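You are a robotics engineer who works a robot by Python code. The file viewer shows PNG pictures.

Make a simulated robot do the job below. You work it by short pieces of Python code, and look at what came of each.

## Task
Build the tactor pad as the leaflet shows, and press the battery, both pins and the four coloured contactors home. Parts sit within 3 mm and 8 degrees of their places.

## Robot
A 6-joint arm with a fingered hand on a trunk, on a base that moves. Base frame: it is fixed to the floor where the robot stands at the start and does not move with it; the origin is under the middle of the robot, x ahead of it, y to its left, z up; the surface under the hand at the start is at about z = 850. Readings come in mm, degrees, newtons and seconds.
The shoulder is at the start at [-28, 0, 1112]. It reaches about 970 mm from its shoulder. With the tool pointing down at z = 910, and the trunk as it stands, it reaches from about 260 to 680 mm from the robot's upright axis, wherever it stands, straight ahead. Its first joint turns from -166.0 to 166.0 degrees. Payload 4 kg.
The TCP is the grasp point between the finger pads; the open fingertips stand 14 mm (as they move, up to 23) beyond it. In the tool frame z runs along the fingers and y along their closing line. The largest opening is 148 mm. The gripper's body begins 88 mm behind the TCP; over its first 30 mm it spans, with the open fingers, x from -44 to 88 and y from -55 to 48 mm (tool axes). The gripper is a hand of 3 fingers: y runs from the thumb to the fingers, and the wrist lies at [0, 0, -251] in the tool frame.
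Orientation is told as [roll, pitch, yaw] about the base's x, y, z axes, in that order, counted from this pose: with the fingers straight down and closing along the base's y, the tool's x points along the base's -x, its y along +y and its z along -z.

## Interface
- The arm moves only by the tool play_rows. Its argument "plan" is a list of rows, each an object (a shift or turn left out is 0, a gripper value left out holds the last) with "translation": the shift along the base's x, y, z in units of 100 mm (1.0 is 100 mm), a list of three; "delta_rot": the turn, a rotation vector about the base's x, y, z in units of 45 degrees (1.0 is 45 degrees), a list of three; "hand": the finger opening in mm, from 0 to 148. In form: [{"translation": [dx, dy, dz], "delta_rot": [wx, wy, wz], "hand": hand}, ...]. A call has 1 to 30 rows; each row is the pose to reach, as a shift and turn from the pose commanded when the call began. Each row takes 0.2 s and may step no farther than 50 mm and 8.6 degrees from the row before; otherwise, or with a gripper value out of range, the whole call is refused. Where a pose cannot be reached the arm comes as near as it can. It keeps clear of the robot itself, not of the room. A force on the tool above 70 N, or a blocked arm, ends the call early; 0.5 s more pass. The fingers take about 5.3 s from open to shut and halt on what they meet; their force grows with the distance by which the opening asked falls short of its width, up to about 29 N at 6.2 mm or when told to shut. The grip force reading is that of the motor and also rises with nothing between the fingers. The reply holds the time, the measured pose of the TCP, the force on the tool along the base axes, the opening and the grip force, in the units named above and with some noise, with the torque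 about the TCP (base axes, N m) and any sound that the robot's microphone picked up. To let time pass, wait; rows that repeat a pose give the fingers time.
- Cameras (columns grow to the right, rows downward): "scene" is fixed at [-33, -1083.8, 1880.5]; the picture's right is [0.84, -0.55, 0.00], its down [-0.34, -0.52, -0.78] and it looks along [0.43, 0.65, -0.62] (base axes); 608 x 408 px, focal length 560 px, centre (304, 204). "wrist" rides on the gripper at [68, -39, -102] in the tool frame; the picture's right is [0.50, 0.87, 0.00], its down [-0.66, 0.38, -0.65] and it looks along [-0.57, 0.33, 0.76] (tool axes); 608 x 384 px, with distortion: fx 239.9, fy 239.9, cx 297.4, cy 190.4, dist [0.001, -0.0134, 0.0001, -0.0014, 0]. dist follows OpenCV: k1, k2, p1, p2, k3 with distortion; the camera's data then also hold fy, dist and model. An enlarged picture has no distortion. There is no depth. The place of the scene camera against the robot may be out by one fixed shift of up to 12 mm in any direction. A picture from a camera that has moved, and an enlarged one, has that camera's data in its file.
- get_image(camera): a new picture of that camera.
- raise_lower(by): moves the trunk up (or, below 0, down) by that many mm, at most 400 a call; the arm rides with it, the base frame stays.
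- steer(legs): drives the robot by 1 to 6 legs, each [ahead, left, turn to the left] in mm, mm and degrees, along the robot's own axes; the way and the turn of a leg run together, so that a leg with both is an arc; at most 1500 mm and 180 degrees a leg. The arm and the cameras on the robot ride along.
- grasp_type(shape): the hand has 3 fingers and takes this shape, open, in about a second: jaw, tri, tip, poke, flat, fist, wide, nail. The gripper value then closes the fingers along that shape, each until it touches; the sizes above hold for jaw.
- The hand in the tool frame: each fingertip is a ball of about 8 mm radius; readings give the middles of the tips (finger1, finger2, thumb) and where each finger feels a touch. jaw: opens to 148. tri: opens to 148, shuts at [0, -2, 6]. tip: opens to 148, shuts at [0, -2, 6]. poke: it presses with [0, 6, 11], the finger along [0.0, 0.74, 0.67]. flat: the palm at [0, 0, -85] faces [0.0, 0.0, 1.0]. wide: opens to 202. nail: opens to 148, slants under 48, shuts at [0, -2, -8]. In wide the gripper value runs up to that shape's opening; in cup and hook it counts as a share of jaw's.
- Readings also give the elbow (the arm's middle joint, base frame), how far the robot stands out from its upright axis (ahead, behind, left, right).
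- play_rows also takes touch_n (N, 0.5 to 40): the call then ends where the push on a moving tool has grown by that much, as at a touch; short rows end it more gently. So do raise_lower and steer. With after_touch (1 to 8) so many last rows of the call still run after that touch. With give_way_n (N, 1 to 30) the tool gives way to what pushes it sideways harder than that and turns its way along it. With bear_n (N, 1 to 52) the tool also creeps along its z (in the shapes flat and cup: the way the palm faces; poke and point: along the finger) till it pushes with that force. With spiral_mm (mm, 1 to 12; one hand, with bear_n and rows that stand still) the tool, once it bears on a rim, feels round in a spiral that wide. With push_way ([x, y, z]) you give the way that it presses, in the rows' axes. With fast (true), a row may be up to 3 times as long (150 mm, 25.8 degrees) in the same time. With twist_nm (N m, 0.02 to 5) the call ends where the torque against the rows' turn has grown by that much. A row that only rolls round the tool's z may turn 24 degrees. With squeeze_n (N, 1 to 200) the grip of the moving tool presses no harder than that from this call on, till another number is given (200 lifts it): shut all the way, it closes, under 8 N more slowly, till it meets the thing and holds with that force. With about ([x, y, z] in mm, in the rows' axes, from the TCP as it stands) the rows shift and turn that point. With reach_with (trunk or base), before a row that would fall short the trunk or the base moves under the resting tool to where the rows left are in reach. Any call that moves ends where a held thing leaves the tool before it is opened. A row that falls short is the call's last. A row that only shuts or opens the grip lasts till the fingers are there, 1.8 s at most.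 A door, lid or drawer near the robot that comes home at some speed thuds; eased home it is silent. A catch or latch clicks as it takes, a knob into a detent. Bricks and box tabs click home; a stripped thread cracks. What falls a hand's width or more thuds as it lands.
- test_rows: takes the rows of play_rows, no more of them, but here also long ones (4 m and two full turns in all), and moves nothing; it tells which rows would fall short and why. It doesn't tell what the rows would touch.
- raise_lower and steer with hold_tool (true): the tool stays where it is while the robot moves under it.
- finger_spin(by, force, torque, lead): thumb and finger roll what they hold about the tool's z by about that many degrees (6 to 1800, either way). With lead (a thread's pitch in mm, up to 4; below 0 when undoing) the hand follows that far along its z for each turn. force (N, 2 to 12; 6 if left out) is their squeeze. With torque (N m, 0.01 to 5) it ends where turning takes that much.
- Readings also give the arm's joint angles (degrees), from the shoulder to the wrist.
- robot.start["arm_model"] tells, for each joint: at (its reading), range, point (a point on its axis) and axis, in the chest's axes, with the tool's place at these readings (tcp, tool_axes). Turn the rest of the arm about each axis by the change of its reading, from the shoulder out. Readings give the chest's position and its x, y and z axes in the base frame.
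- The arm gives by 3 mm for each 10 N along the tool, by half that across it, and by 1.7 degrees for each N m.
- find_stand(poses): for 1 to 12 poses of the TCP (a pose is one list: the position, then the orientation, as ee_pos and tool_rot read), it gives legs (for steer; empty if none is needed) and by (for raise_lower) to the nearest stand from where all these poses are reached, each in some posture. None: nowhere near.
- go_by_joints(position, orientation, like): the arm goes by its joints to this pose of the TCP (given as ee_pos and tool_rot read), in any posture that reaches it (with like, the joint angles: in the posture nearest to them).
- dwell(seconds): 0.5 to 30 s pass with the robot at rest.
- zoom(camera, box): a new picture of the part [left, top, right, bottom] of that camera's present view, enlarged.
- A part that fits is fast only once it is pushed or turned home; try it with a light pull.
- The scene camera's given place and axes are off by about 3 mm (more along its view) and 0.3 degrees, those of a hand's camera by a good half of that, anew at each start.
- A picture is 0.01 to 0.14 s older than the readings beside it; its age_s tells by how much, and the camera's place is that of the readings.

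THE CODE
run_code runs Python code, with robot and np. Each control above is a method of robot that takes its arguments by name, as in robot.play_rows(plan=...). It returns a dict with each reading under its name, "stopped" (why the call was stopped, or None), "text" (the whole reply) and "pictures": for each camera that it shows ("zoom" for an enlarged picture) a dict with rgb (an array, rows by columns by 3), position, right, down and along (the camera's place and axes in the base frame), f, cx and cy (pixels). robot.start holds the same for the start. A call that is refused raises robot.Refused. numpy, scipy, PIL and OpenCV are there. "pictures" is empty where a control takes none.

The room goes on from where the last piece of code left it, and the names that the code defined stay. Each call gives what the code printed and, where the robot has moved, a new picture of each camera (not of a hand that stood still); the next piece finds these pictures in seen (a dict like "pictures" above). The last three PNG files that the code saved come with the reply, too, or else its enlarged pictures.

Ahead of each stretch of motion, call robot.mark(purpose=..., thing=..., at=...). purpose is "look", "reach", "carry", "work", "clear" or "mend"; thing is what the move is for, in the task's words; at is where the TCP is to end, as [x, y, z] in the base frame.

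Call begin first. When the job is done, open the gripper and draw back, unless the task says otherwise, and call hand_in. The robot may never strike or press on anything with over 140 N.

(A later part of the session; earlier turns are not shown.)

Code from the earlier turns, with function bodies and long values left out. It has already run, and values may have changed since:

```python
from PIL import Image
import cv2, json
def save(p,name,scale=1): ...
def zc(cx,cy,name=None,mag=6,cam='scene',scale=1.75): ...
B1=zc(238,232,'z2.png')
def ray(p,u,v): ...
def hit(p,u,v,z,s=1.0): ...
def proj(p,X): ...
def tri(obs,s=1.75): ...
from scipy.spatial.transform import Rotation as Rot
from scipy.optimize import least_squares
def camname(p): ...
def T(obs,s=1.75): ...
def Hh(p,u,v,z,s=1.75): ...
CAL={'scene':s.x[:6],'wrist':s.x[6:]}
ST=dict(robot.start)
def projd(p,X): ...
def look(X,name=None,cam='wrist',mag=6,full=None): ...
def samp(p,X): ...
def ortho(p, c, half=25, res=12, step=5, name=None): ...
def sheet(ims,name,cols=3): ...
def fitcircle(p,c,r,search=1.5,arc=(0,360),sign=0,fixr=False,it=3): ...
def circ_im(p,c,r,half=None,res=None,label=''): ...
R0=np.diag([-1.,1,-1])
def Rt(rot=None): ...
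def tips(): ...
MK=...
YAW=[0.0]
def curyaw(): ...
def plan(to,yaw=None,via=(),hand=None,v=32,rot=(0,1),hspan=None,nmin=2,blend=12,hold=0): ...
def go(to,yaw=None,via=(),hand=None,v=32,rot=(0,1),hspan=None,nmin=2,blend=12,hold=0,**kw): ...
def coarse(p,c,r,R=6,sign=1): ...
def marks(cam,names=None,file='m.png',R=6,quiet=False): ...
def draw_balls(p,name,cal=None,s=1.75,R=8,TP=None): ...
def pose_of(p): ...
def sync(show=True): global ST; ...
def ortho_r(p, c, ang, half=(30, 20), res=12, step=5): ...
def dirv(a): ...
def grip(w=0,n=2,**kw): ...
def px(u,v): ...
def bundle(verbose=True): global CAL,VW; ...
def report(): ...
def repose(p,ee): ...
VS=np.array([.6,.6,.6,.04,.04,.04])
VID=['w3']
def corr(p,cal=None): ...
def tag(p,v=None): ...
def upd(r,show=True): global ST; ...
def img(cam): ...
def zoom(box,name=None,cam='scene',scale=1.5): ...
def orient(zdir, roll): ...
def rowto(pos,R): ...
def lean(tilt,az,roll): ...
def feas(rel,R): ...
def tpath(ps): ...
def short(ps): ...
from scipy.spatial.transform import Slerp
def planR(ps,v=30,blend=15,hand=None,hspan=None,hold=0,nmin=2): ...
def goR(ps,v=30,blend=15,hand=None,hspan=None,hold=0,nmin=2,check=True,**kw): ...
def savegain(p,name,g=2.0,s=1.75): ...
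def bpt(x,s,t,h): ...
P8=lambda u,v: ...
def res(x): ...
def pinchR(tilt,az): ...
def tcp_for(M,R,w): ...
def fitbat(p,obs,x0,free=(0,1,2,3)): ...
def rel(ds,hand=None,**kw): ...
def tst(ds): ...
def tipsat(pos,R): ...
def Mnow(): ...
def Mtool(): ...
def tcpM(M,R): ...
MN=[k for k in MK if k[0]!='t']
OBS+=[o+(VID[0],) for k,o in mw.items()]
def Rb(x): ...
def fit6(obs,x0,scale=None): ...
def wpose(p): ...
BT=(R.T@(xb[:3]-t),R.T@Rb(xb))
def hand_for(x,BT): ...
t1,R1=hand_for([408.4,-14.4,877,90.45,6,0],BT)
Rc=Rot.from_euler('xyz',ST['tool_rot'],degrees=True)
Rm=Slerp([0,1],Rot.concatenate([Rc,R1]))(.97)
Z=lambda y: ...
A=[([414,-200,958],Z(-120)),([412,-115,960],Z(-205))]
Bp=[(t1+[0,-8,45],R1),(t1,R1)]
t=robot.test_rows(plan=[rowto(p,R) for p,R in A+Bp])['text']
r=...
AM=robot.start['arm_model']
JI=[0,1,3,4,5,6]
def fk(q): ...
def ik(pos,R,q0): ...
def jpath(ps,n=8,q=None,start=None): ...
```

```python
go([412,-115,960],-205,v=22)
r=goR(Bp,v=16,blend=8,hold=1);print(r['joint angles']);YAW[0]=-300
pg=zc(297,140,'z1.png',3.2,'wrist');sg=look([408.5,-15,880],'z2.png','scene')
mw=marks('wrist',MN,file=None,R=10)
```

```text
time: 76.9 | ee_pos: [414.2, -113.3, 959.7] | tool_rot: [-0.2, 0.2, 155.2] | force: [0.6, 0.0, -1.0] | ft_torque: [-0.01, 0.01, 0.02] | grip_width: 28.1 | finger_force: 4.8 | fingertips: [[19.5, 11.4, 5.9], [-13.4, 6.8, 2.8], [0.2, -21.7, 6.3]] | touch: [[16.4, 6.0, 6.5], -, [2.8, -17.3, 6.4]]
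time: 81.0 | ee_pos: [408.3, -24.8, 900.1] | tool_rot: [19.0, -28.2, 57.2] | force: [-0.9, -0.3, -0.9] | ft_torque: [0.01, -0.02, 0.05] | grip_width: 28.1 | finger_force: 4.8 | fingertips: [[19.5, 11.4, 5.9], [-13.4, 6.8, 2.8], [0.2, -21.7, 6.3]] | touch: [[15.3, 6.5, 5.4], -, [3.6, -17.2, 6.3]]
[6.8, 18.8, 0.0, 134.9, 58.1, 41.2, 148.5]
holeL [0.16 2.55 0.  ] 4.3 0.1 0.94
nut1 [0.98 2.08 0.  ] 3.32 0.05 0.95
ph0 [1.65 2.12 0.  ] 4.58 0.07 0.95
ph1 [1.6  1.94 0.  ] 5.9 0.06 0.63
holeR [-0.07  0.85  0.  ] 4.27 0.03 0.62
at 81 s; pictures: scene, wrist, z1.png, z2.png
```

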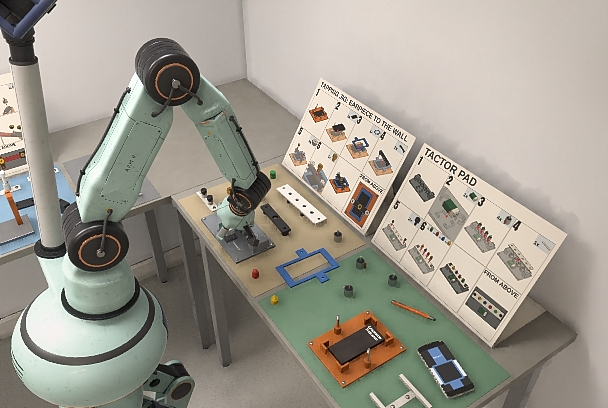

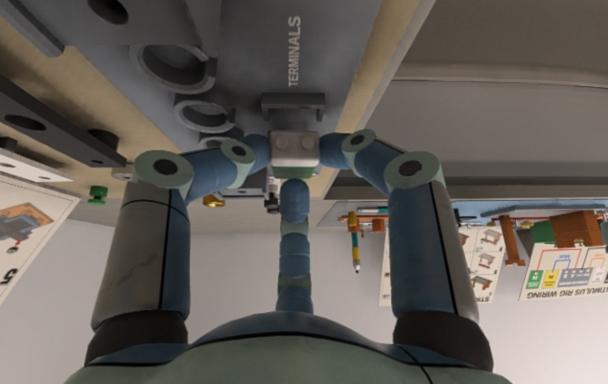

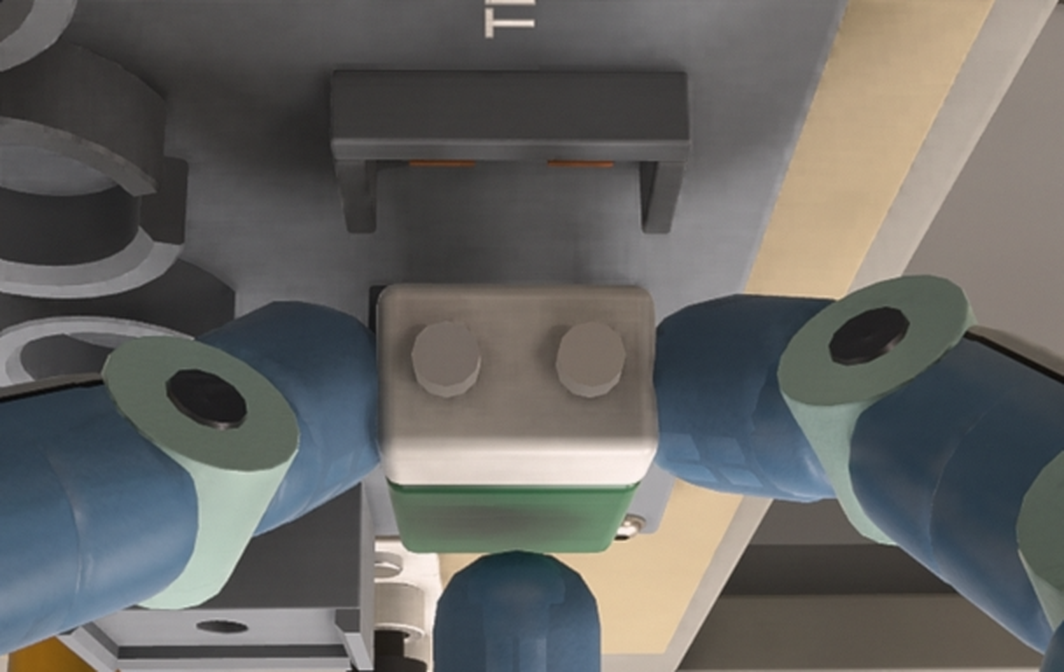

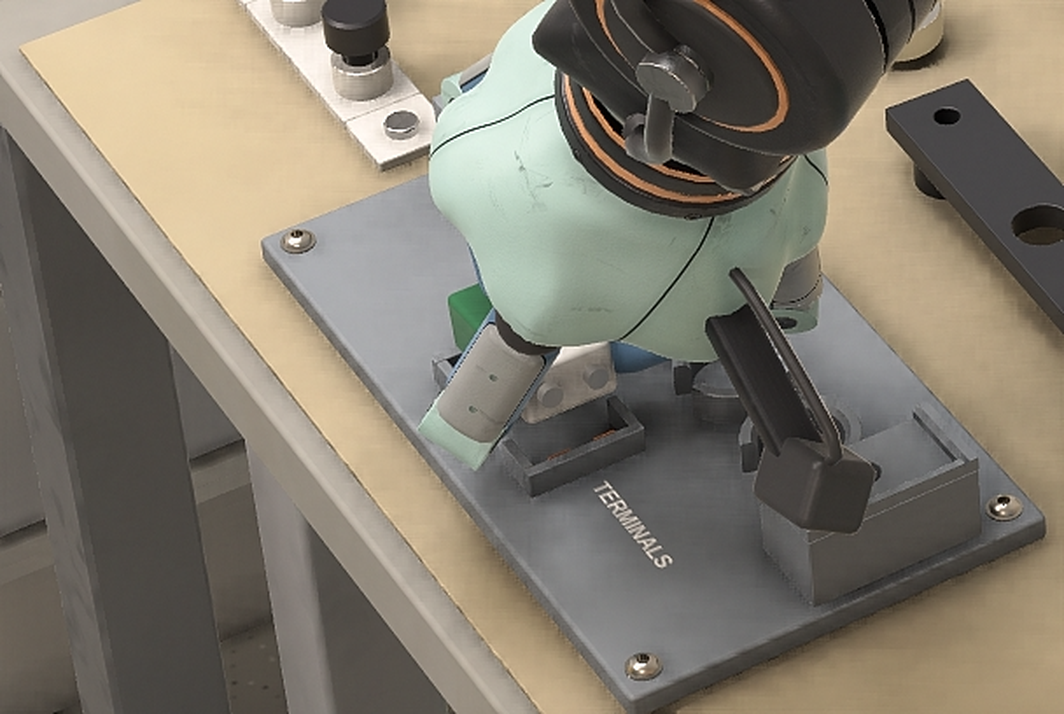

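```python
def localize(mw,extra=(),add=True):
    global OBS
    ob=[(p,MK[k][0],uv,1) for k,p,uv in mw.values()]+[(p,np.array(X),px(*uv),2.5) for p,X,uv in extra]
    def res(v):
        return np.concatenate([(proj(corr(p,{'wrist':CAL['wrist']+v}),X)-uv)/np.hypot(.2,.08*p['f']/np.linalg.norm(X-p['position']))/w for p,X,uv,w in ob]+[v/(VS*[1.5,1.5,1.5,1,1,1])])
    s=least_squares(res,np.zeros(6),loss='soft_l1',f_scale=1.5);VW[VID[0]]=s.x
    if add: OBS+=[o+(VID[0],) for o in mw.values()]
    t,R=wpose(ob[0][0]) if ob else (np.array(ST['ee_pos']),None)
    print('view',VID[0],'n',len(ob),'map-ee',t-ST['ee_pos'],'max res %.1f'%np.abs(s.fun).max());return t-ST['ee_pos']
HC=np.array([408.4,-14.7,0]);hp=lambda a,b,z:HC+a*dirv(.45)+b*dirv(90.45)+[0,0,z]
localize(mw,[(pg,hp(16.6,-27.5,868),(331,139)),(pg,hp(-16.6,-27.5,868),(690,141)),(pg,hp(16.6,-27.5,860.4),(333,70)),(pg,hp(-16.6,-27.5,860.4),(687,72)),(pg,hp(13.8,-12.2,868),(374,232)),(pg,hp(-13.8,-12.2,868),(643,233))])
ob=[(pg,(-25.6,6.35,8.3),(590,354)),(pg,(-25.6,-6.35,8.3),(446,354)),(sg,(-25.6,6.35,8.3),(551,396)),(sg,(-25.6,-6.35,8.3),(597,378)),
(pg,(21,-12.3,16.1),(411,549)),(pg,(21,12.3,16.1),(608,549)),(pg,(-20.8,-12.3,.5),(384,289)),(pg,(-20.8,12.3,.5),(650,290)),(sg,(21.8,12.3,16.1),(448,297))]
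xb=fit6(ob,[408,-14,877,90,6,0],1.01)
for m in [(22.2,0,0),(-25.6,0,8.3),(-22.2,0,0)]: print(m,xb[:3]+Rb(xb)@np.array(m)*1.01)
print((proj(corr(sg),[hp(-16.6,-27.5,868),hp(16.6,-27.5,868)])+.5)*1.75-.5)
```

```text
view w30 n 11 map-ee [ 0.23 -0.63 -0.3 ] max res 1.4
[408.15 -16.32 877.33  90.1    6.91   0.15   1.  ] scale 1.000 [ 0.4 -0.2  0.4 -0.5  1.1  0.6  0.5  0.4 -1.7 -0.3  1.4 -0.5 -0.3  0.6
 -0.4  0.8 -1.7 -1.   0. ]
(22.2, 0, 0) [408.11   5.94 874.63]
(-25.6, 0, 8.3) [408.22 -40.98 888.76]
(-22.2, 0, 0) [408.19 -38.58 880.02]
[[527.95 474.92]
 [643.   426.48]]
at 81 s; pictures: none, as the robot has not moved
```

```python
rel([[.2,1.6,-2.5],[.25,2.3,-5.5],[.25,2.3,-8.5],[.25,2.3,-11],[.25,2.4,-13.5]],touch_n=3)
pg=zc(297,140,'z1.png',3.2,'wrist');sg=look([408.5,-15,880],'z2.png','scene')
```

```text
time: 82.9 | ee_pos: [408.3, -21.8, 886.3] | tool_rot: [19.0, -28.2, 57.2] | force: [0.9, 0.9, 0.9] | ft_torque: [0.02, -0.01, 0.0] | grip_width: 28.7 | finger_force: 5.3 | fingertips: [[19.5, 11.4, 5.9], [-13.4, 6.8, 2.8], [-0.2, -22.2, 5.2]] | touch: [[18.2, 5.7, 7.2], -, [3.4, -18.3, 6.9]] | stopped in row 5: the force on the tool changed by as much as was asked; the commanded pose now lies on the row's line, as far along as the tool got
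at 83 s; pictures: scene, wrist, z1.png, z2.png
```

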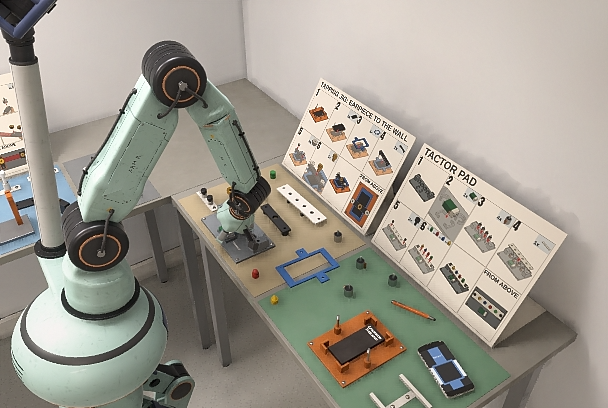

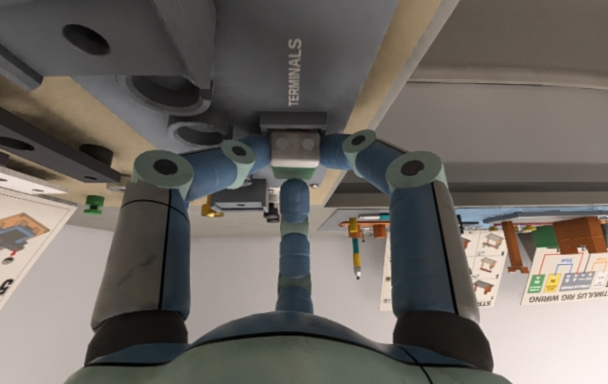

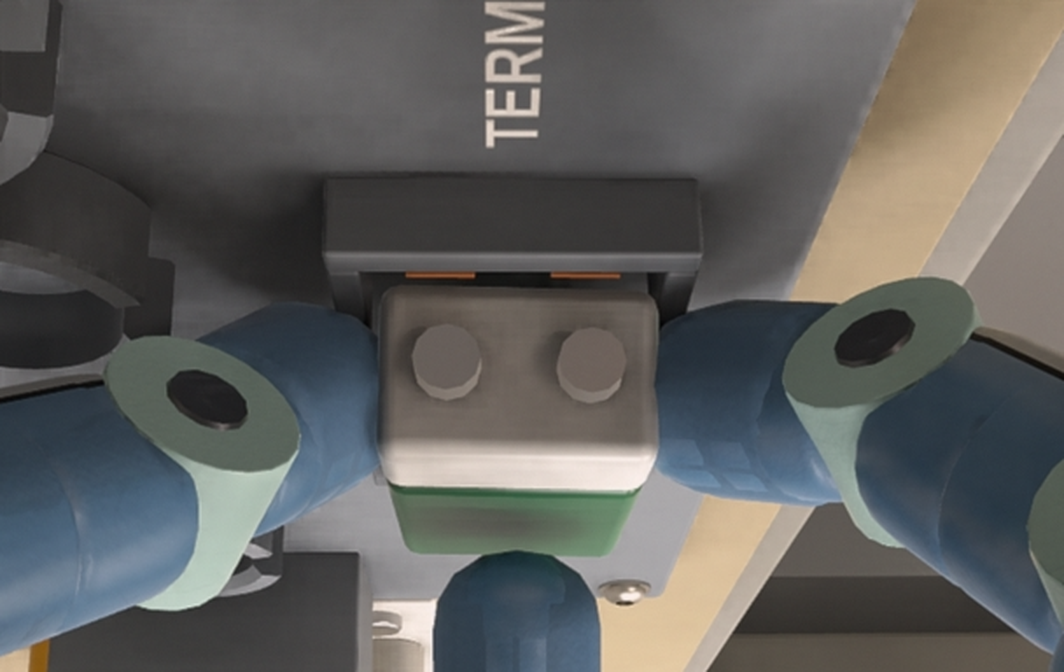

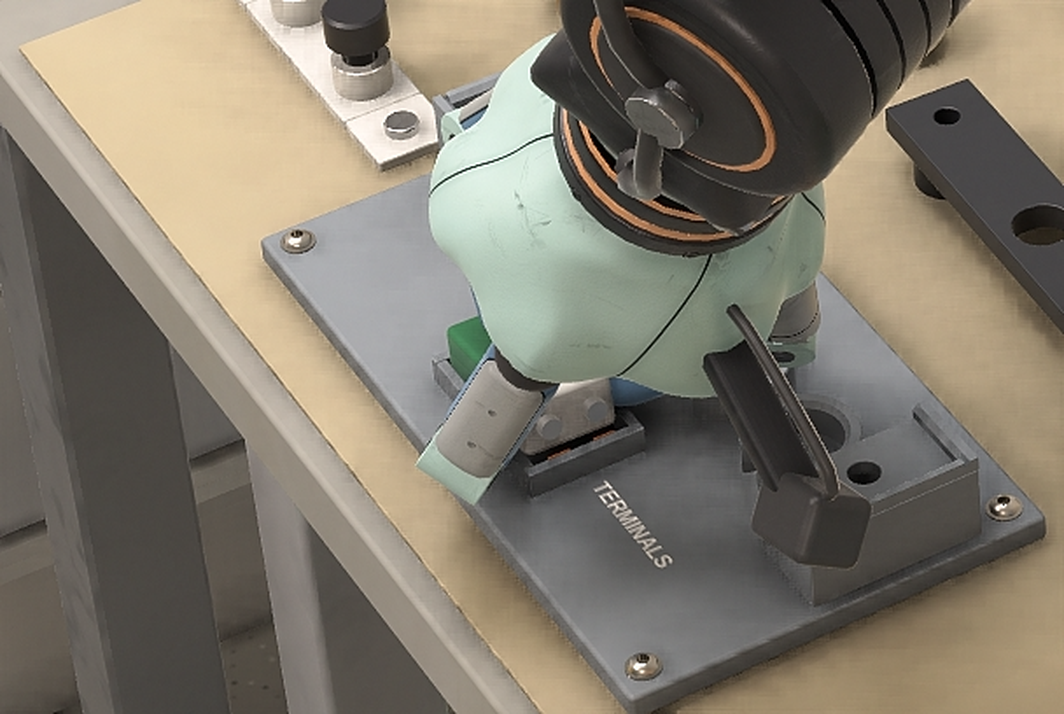

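```python
robot.mark(purpose='clear',thing='battery',at=[408.3,-22,905])
rel([[0,0,0],[0,0,0],[0,0,4],[0,0,12],[0,0,18]],hand=38)
pg=zc(297,120,'z1.png',3.2,'wrist');sg=look([408.5,-15,880],'z2.png','scene')
```

```text
time: 84.9 | ee_pos: [407.1, -22.9, 905.8] | tool_rot: [19.0, -28.2, 57.2] | force: [1.0, -0.3, 0.3] | ft_torque: [0.0, -0.01, 0.01] | grip_width: 37.1 | finger_force: 0.1 | fingertips: [[23.2, 13.1, 6.2], [-22.6, 13.0, 5.2], [0.2, -27.1, 6.0]]
at 85 s; pictures: scene, wrist, z1.png, z2.png
```

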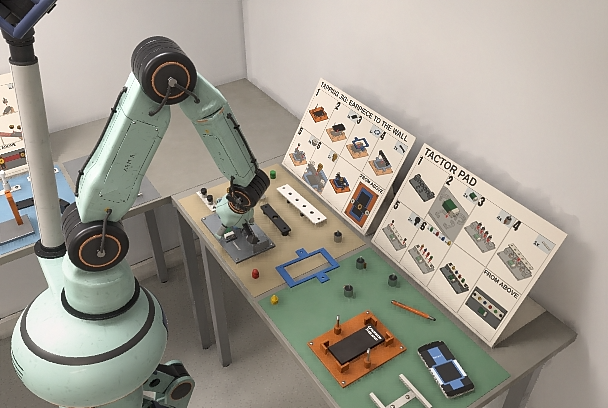

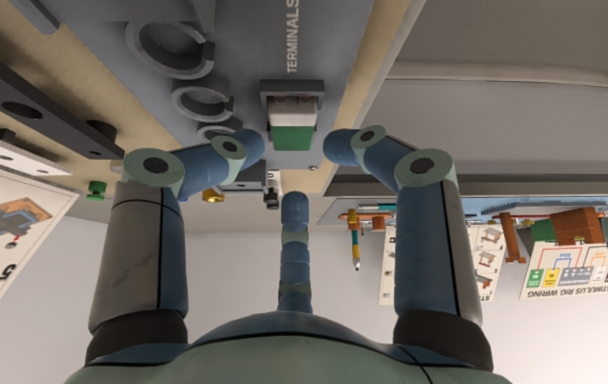

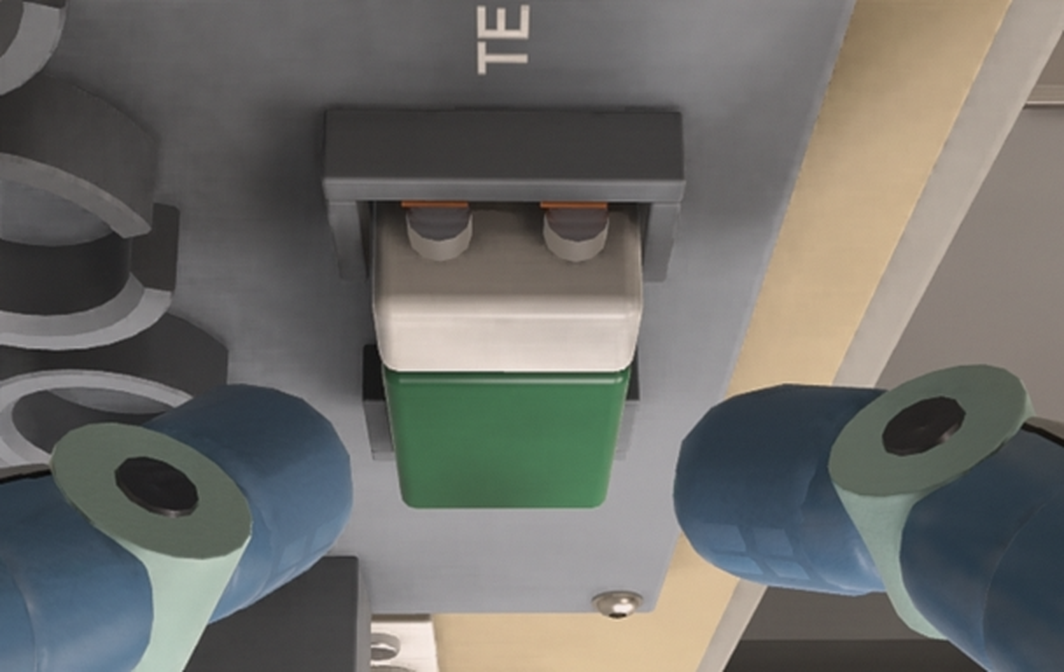

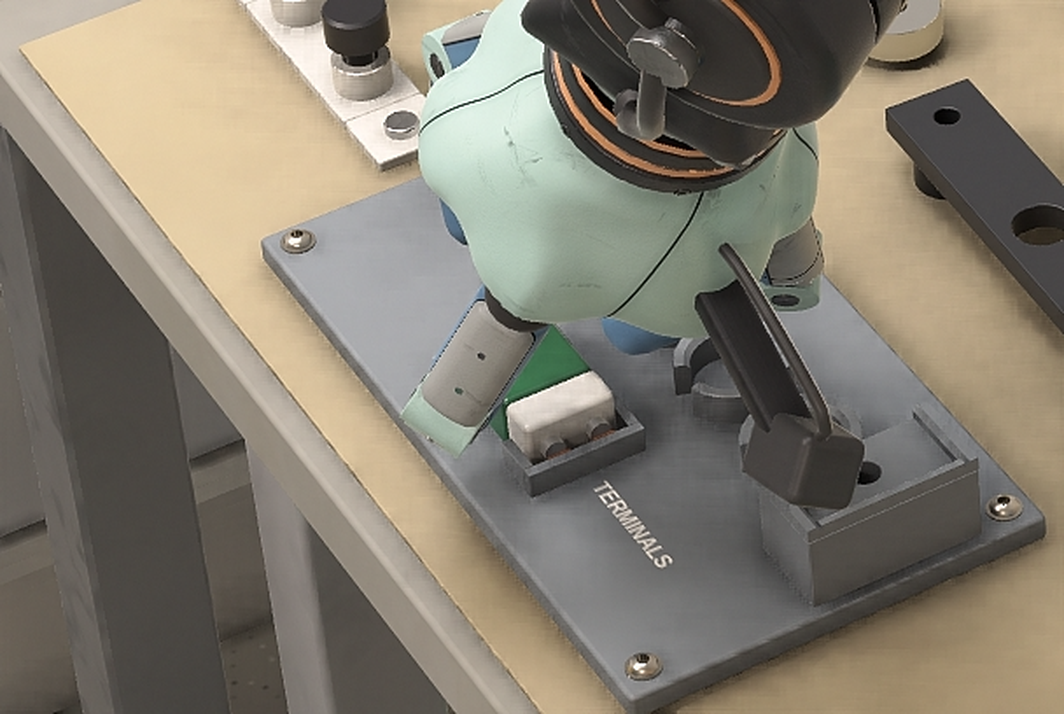

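```python
robot.mark(purpose='work',thing='battery',at=[408.4,-14,888])
ps=[([408.4,-15,906],Z(-222)),([408.4,-14,899],Z(-222))];jpath(ps)
goR(ps,v=10,blend=2,hand=0);YAW[0]=-222
pg=zc(297,130,'z1.png',3.2,'wrist')
def press(depth,F,step=1.5,**kw):
    n=int(np.ceil(depth/step));return rel([[0,0,-depth*(i+1)/n] for i in range(n)],touch_n=F,**kw)
r=press(20,18)
sg=look([408.5,-15,880],'z2.png','scene')
```

```text
[-18.  12.   0. 133.  -6.  27. 155.] j6 range [149. 155.]
[-18.  13.   0. 133.  -6.  26. 156.] j6 range [155. 156.]
time: 88.0 | ee_pos: [408.6, -12.8, 899.9] | tool_rot: [0.0, -0.1, 137.8] | force: [0.0, 0.4, 0.2] | ft_torque: [-0.01, -0.04, -0.02] | grip_width: 0.1 | finger_force: 3.0 | fingertips: [[6.0, 4.6, 6.9], [-6.5, 4.4, 5.9], [-0.1, -7.3, 5.7]]
time: 90.7 | ee_pos: [408.6, -13.6, 892.1] | tool_rot: [0.0, -0.1, 137.8] | force: [0.4, -0.7, 3.6] | ft_torque: [-0.02, -0.02, 0.01] | grip_width: 0.1 | finger_force: 5.3 | fingertips: [[6.3, 3.7, 5.7], [-6.5, 4.4, 5.9], [0.6, -5.5, 5.6]] | stopped in row 11: the force on the tool changed by as much as was asked; the commanded pose now lies on the row's line, as far along as the tool got
at 91 s; pictures: scene, wrist, z1.png, z2.png
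```

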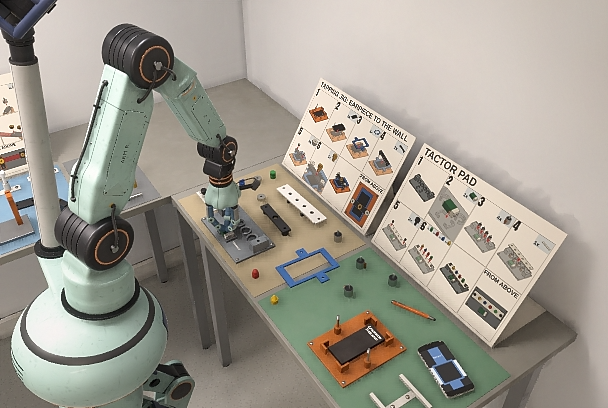

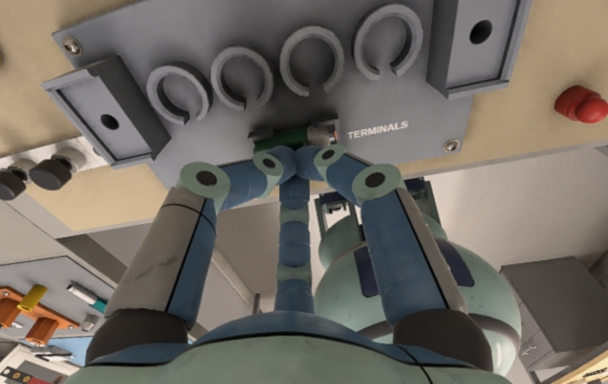

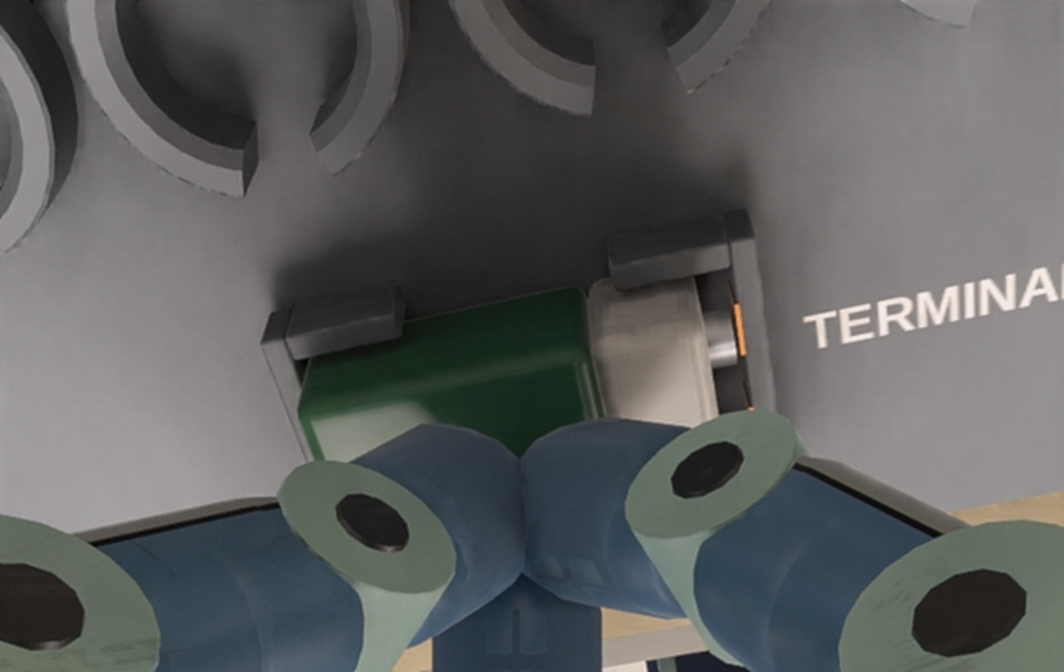

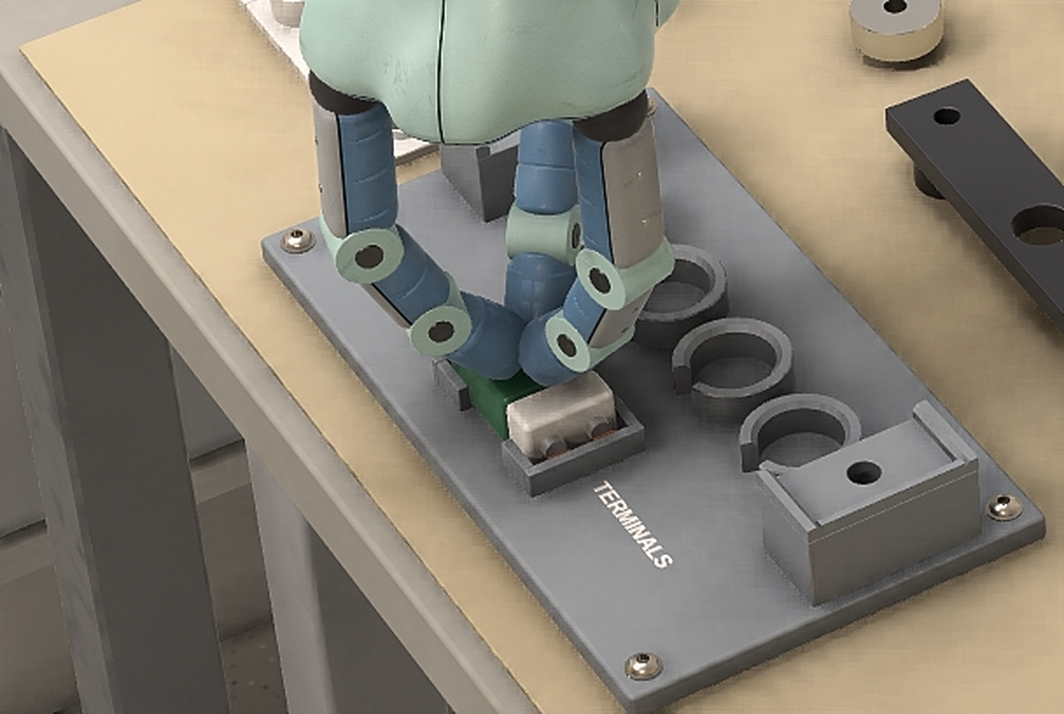

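```python
mw=marks('wrist',['holeL','holeR'],file=None,R=5);localize(mw)
hL,hR=MK['holeL'][0],MK['holeR'][0];mid=(hL+hR)/2;ax=(hL-hR)/np.linalg.norm(hL-hR)
RC={'r%d'%(i+1):mid+ax*(54-36*i)+[0,0,869-mid[2]] for i in range(4)}
RP={k:look(c,mag=4.5) for k,c in RC.items()};TW=look(hL+[0,-12,0],mag=2.5)
sheet([ortho_r(P,RC[k],.4,(19,19),9) for k in RC for P in (RP[k],)]+[ortho_r(B1,RC[k],.4,(19,19),9) for k in RC],'z1.png',4)
ortho_r(TW,hL,.4,(30,25),12).save('z3.png')
sg0=look([408.5,-30,875],None,'scene')
r=upd(robot.play_rows(plan=[{}]*6,bear_n=25))
sg=look([408.5,-30,875],None,'scene')
crop=lambda p,b,k=4:Image.fromarray(p['rgb'][b[1]:b[3],b[0]:b[2]]).resize(((b[2]-b[0])*k,(b[3]-b[1])*k),Image.LANCZOS)
sheet([crop(P,(240,150,380,270)) for P in (sg0,sg)],'z2.png')
```

```text
holeL [-1.97 -1.41  0.  ] 4.33 0.05 0.96
holeR [-1.61 -0.34  0.  ] 4.3 0.04 0.95
view w34 n 2 map-ee [1.97 0.89 0.71] max res 2.0
time: 92.0 | ee_pos: [409.0, -13.5, 891.6] | tool_rot: [-0.3, 0.1, 137.7] | force: [0.2, -2.5, 25.2] | mean force: [0.48, -1.23, 21.69] | ft_torque: [-0.1, -0.08, 0.0] | grip_width: 0.1 | finger_force: 4.7 | fingertips: [[5.4, 3.5, 6.4], [-6.5, 4.4, 5.9], [0.6, -5.5, 5.6]] | touch: [[4.5, 2.1, 11.8], -, -]
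at 92 s; pictures: scene, wrist, z1.png, z3.png, z2.png
```

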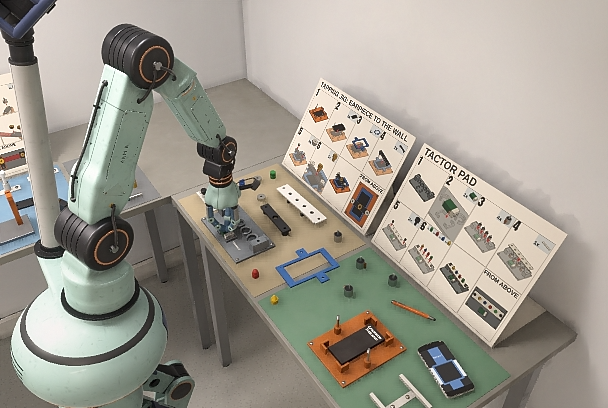

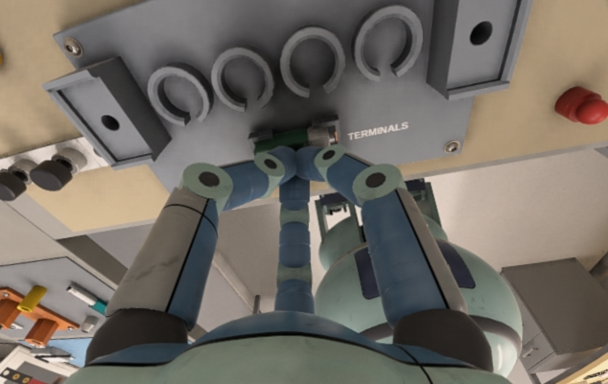

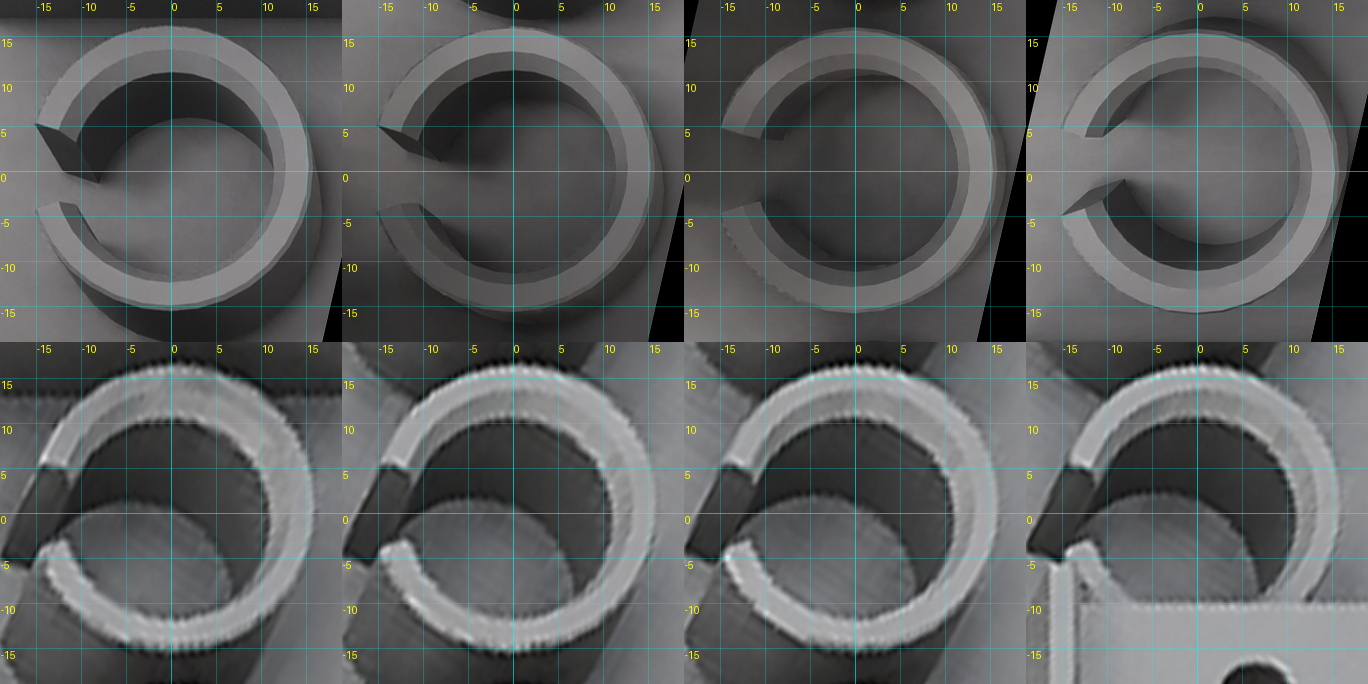

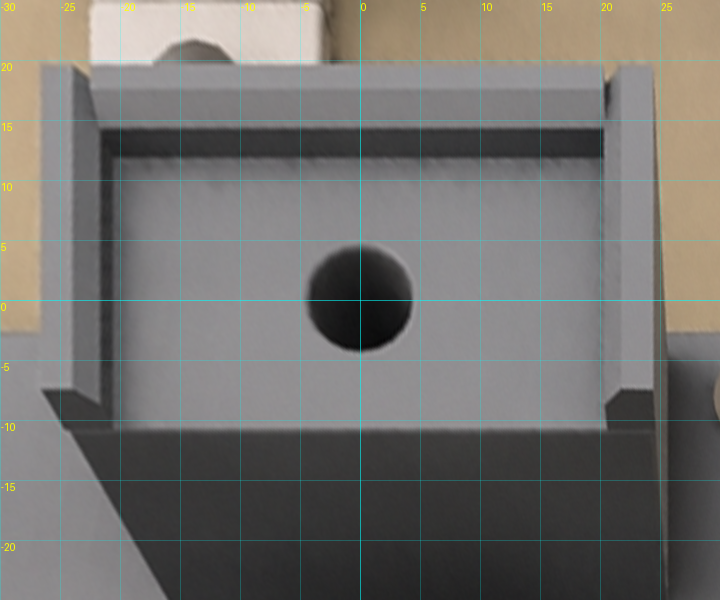

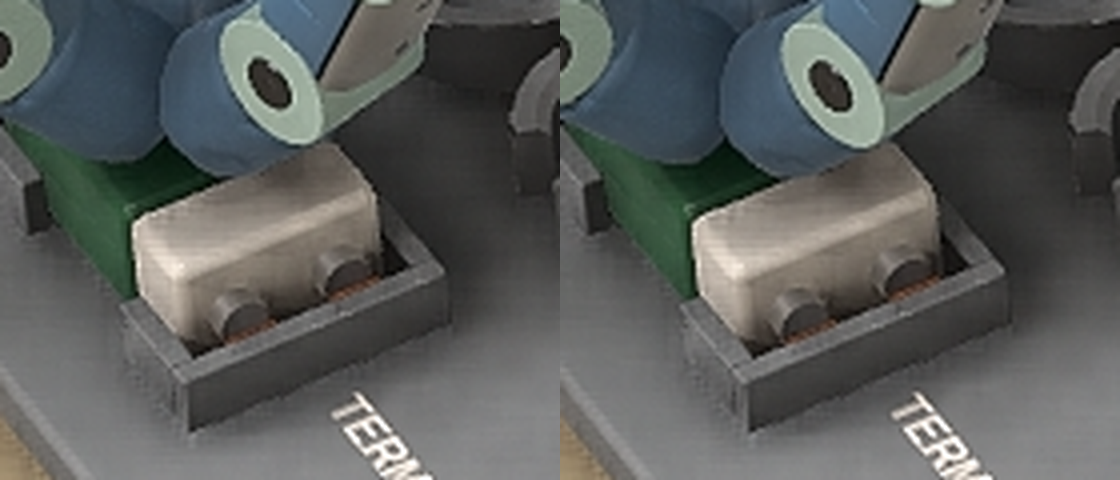

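```python
def cmdpos():
    out=[]
    for d in (0.125,0.375,0.625,0.875):
        t=robot.test_rows(plan=[{'translation':[d/100,d/100,d/100]}])['text']
        A=np.array(json.loads(t[t.index('[['):t.index(']]')+2]));out.append(A.mean(0)-d)
    return np.mean(out,0)-(np.array(ST['fingertips'])@Rt().T).mean(0)
def fromcmd():
    global ST
    c=cmdpos();print('cmd-ee',c-ST['ee_pos']);ST=dict(ST);ST['ee_pos']=c.tolist()
fromcmd()
robot.mark(purpose='work',thing='battery',at=[406.6,-31,877])
go([406.6,-28,899],-235,via=[[408.6,-14,898]],hand=39,hspan=.45,v=6,blend=3,hold=5)
go([406.6,-31,876.5],-235,via=[[406.6,-31,896]],v=9,blend=1,touch_n=5);print(tips())
pg=zc(297,140,'z1.png',3.2,'wrist')
```

```text
cmd-ee [-0.12  0.55 -7.8 ]
time: 94.5 | ee_pos: [407.4, -28.2, 899.6] | tool_rot: [0.4, -0.2, 125.4] | force: [0.3, 0.5, 0.6] | mean force: [-0.16, -0.02, -0.12] | ft_torque: [-0.03, 0.01, 0.0] | grip_width: 39.0 | finger_force: 0.1 | fingertips: [[24.6, 13.9, 6.1], [-23.5, 14.1, 6.4], [0.7, -28.1, 5.7]]
time: 95.9 | ee_pos: [406.3, -29.3, 876.5] | tool_rot: [0.4, -0.2, 124.9] | force: [0.2, -0.3, 0.9] | ft_torque: [-0.01, 0.03, -0.02] | grip_width: 39.0 | finger_force: 0.1 | fingertips: [[24.6, 13.9, 6.1], [-23.5, 14.1, 6.4], [0.7, -28.1, 5.7]]
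[[408.93 -57.44 870.41]
 [381.24 -18.1  870.28]
 [429.7  -13.8  870.6 ]]
at 96 s; pictures: scene, wrist, z1.png
```

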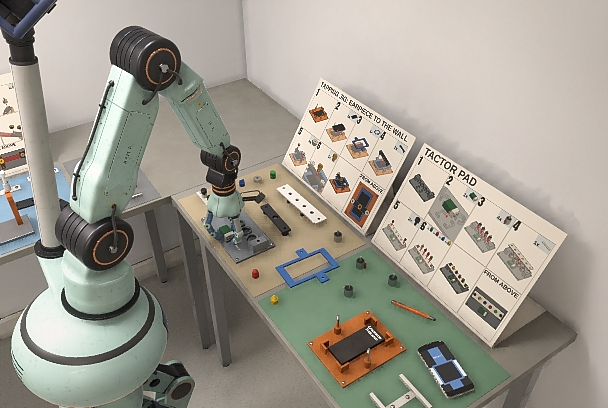

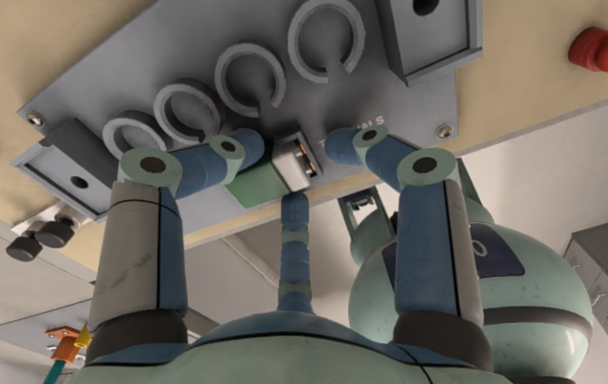

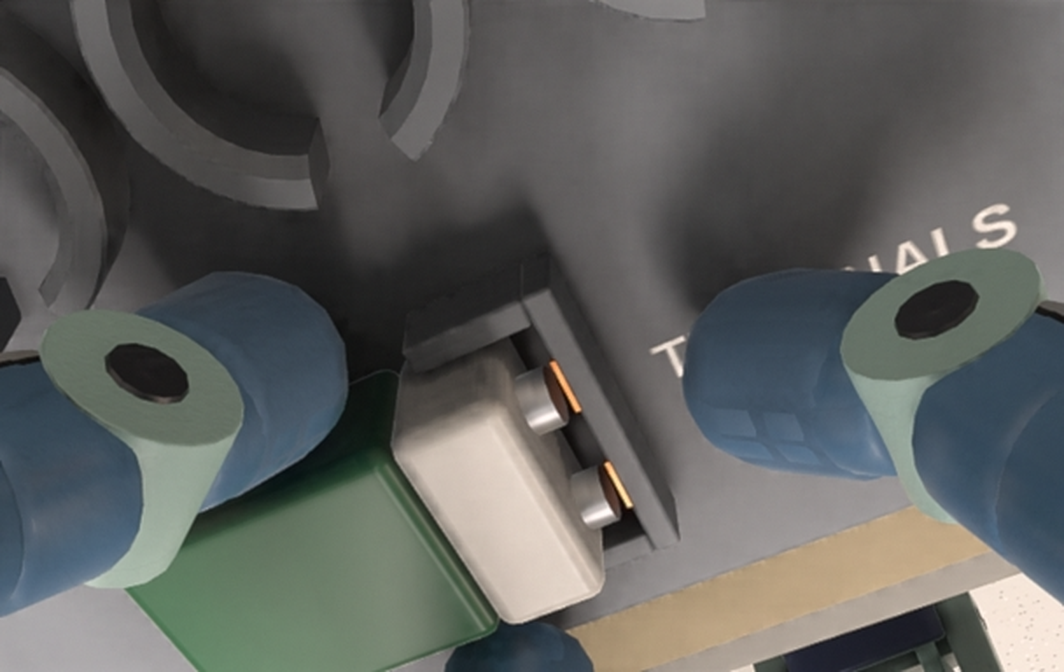

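```python
rel([[.8,-2.5,0]]*4,hand=26,squeeze_n=3)
sg0=look([408.5,-30,875],None,'scene');pa=look([408.4,-36,870],mag=5)
rel([[0,0,1],[0,0,2],[0,0,3]]+[[0,0,3]]*3,touch_n=4)
sg=look([408.5,-30,875],None,'scene');pg=look([408.4,-36,870],mag=5)
sheet([crop(P,(230,130,380,270)) for P in (sg0,sg)]+[Image.fromarray(P['rgb']) for P in (pa,pg)],'z2.png',2)
```

```text
time: 96.9 | ee_pos: [407.0, -31.8, 876.6] | tool_rot: [0.3, -0.2, 125.0] | force: [1.0, 2.3, 0.4] | mean force: [0.75, 1.0, -0.04] | ft_torque: [0.02, 0.0, -0.04] | grip_width: 29.6 | finger_force: 3.2 | fingertips: [[17.1, 9.8, 4.7], [-18.8, 10.7, 5.0], [0.0, -23.0, 6.0]] | touch: [-, [-14.3, 8.7, 8.0], [-4.3, -18.2, 5.3]]
time: 98.2 | ee_pos: [407.6, -32.7, 876.8] | tool_rot: [0.3, -0.2, 125.0] | force: [1.0, 1.6, -1.0] | mean force: [1.52, 0.87, -1.29] | ft_torque: [-0.01, 0.0, -0.02] | grip_width: 28.9 | finger_force: 2.8 | fingertips: [[16.6, 8.7, 3.9], [-18.8, 10.7, 5.0], [0.0, -23.0, 6.0]] | touch: [-, [-14.4, 7.1, 5.7], [-4.4, -18.7, 6.9]]
at 98 s; pictures: scene, wrist, z2.png
```

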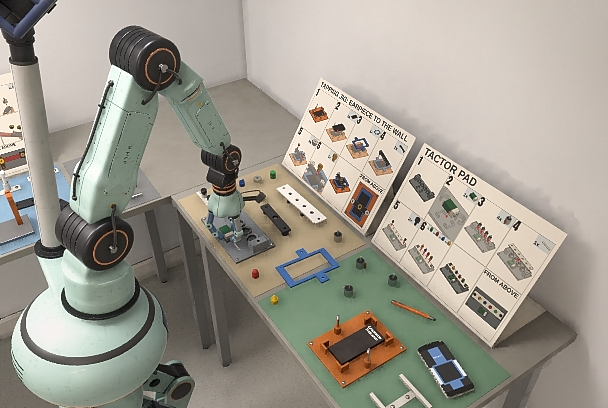

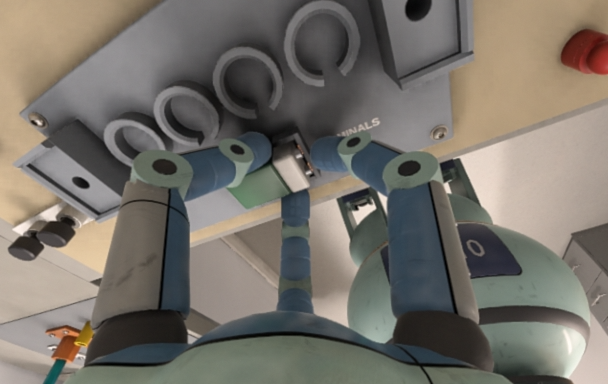

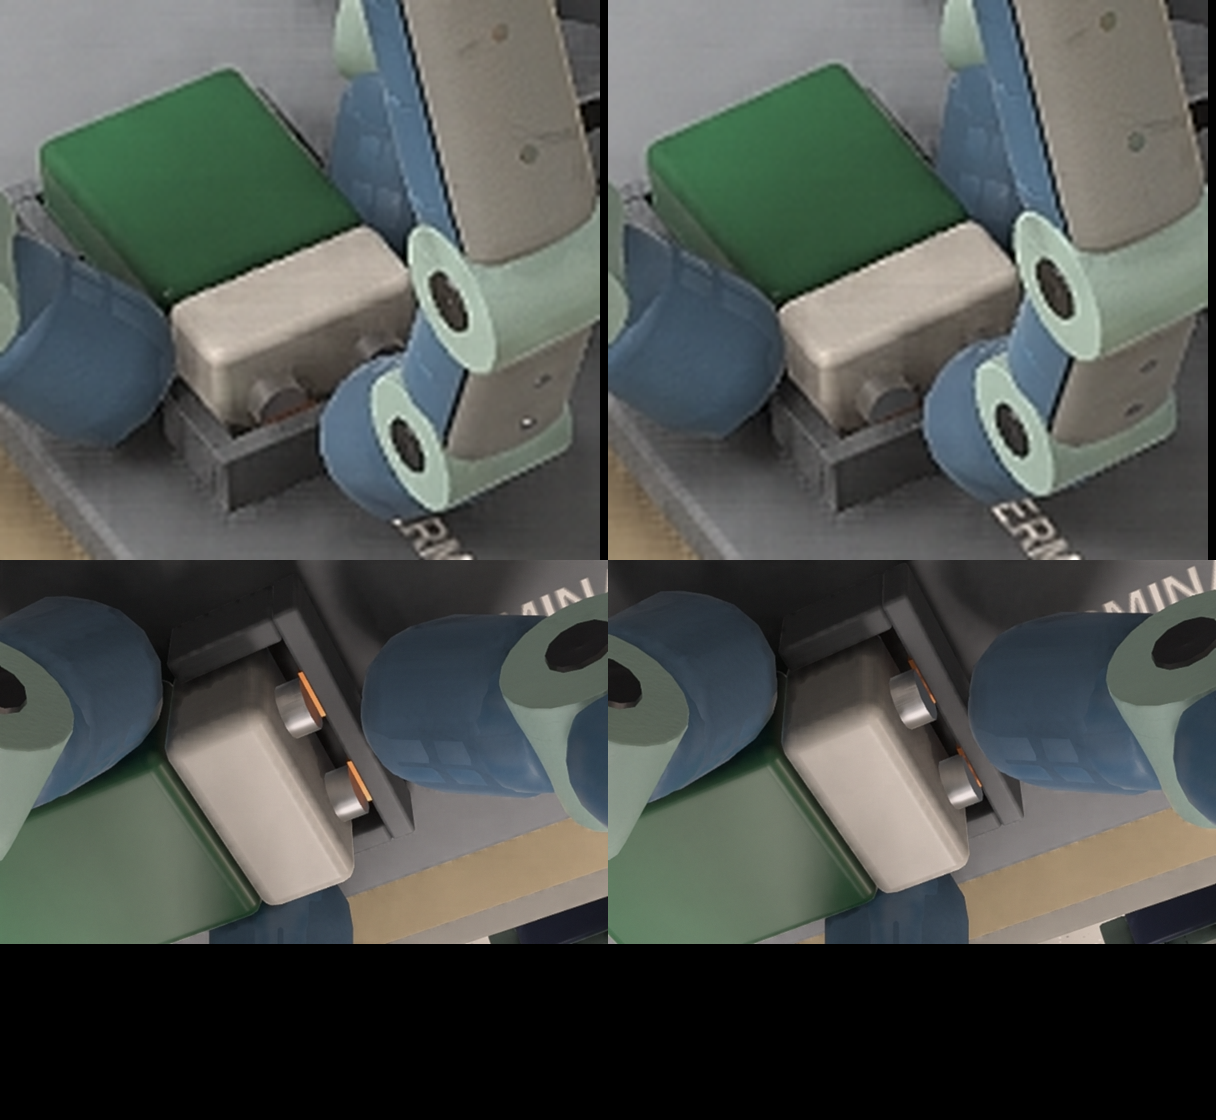

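```python
rel([[0,.3,1.5],[0,.6,3],[0,1,4.5]]+[[0,1,4.5]]*4,touch_n=3)
sg=look([408.5,-30,875],None,'scene');pg=look([408.4,-36,870],mag=5)
sheet([crop(P,(230,130,380,270)) for P in (sg0,sg)]+[Image.fromarray(pg['rgb'])],'z2.png',3)
```

```text
time: 99.8 | ee_pos: [406.0, -33.0, 884.0] | tool_rot: [0.3, -0.2, 124.8] | force: [2.2, 0.0, -0.6] | mean force: [2.22, -0.31, -0.8] | ft_torque: [-0.01, -0.05, -0.08] | grip_width: 29.9 | finger_force: 3.4 | fingertips: [[16.6, 8.7, 3.9], [-19.5, 11.1, 6.2], [0.0, -23.0, 6.0]] | touch: [-, [-14.6, 5.7, 5.4], [-3.5, -18.3, 6.2]]
at 100 s; pictures: scene, wrist, z2.png
```

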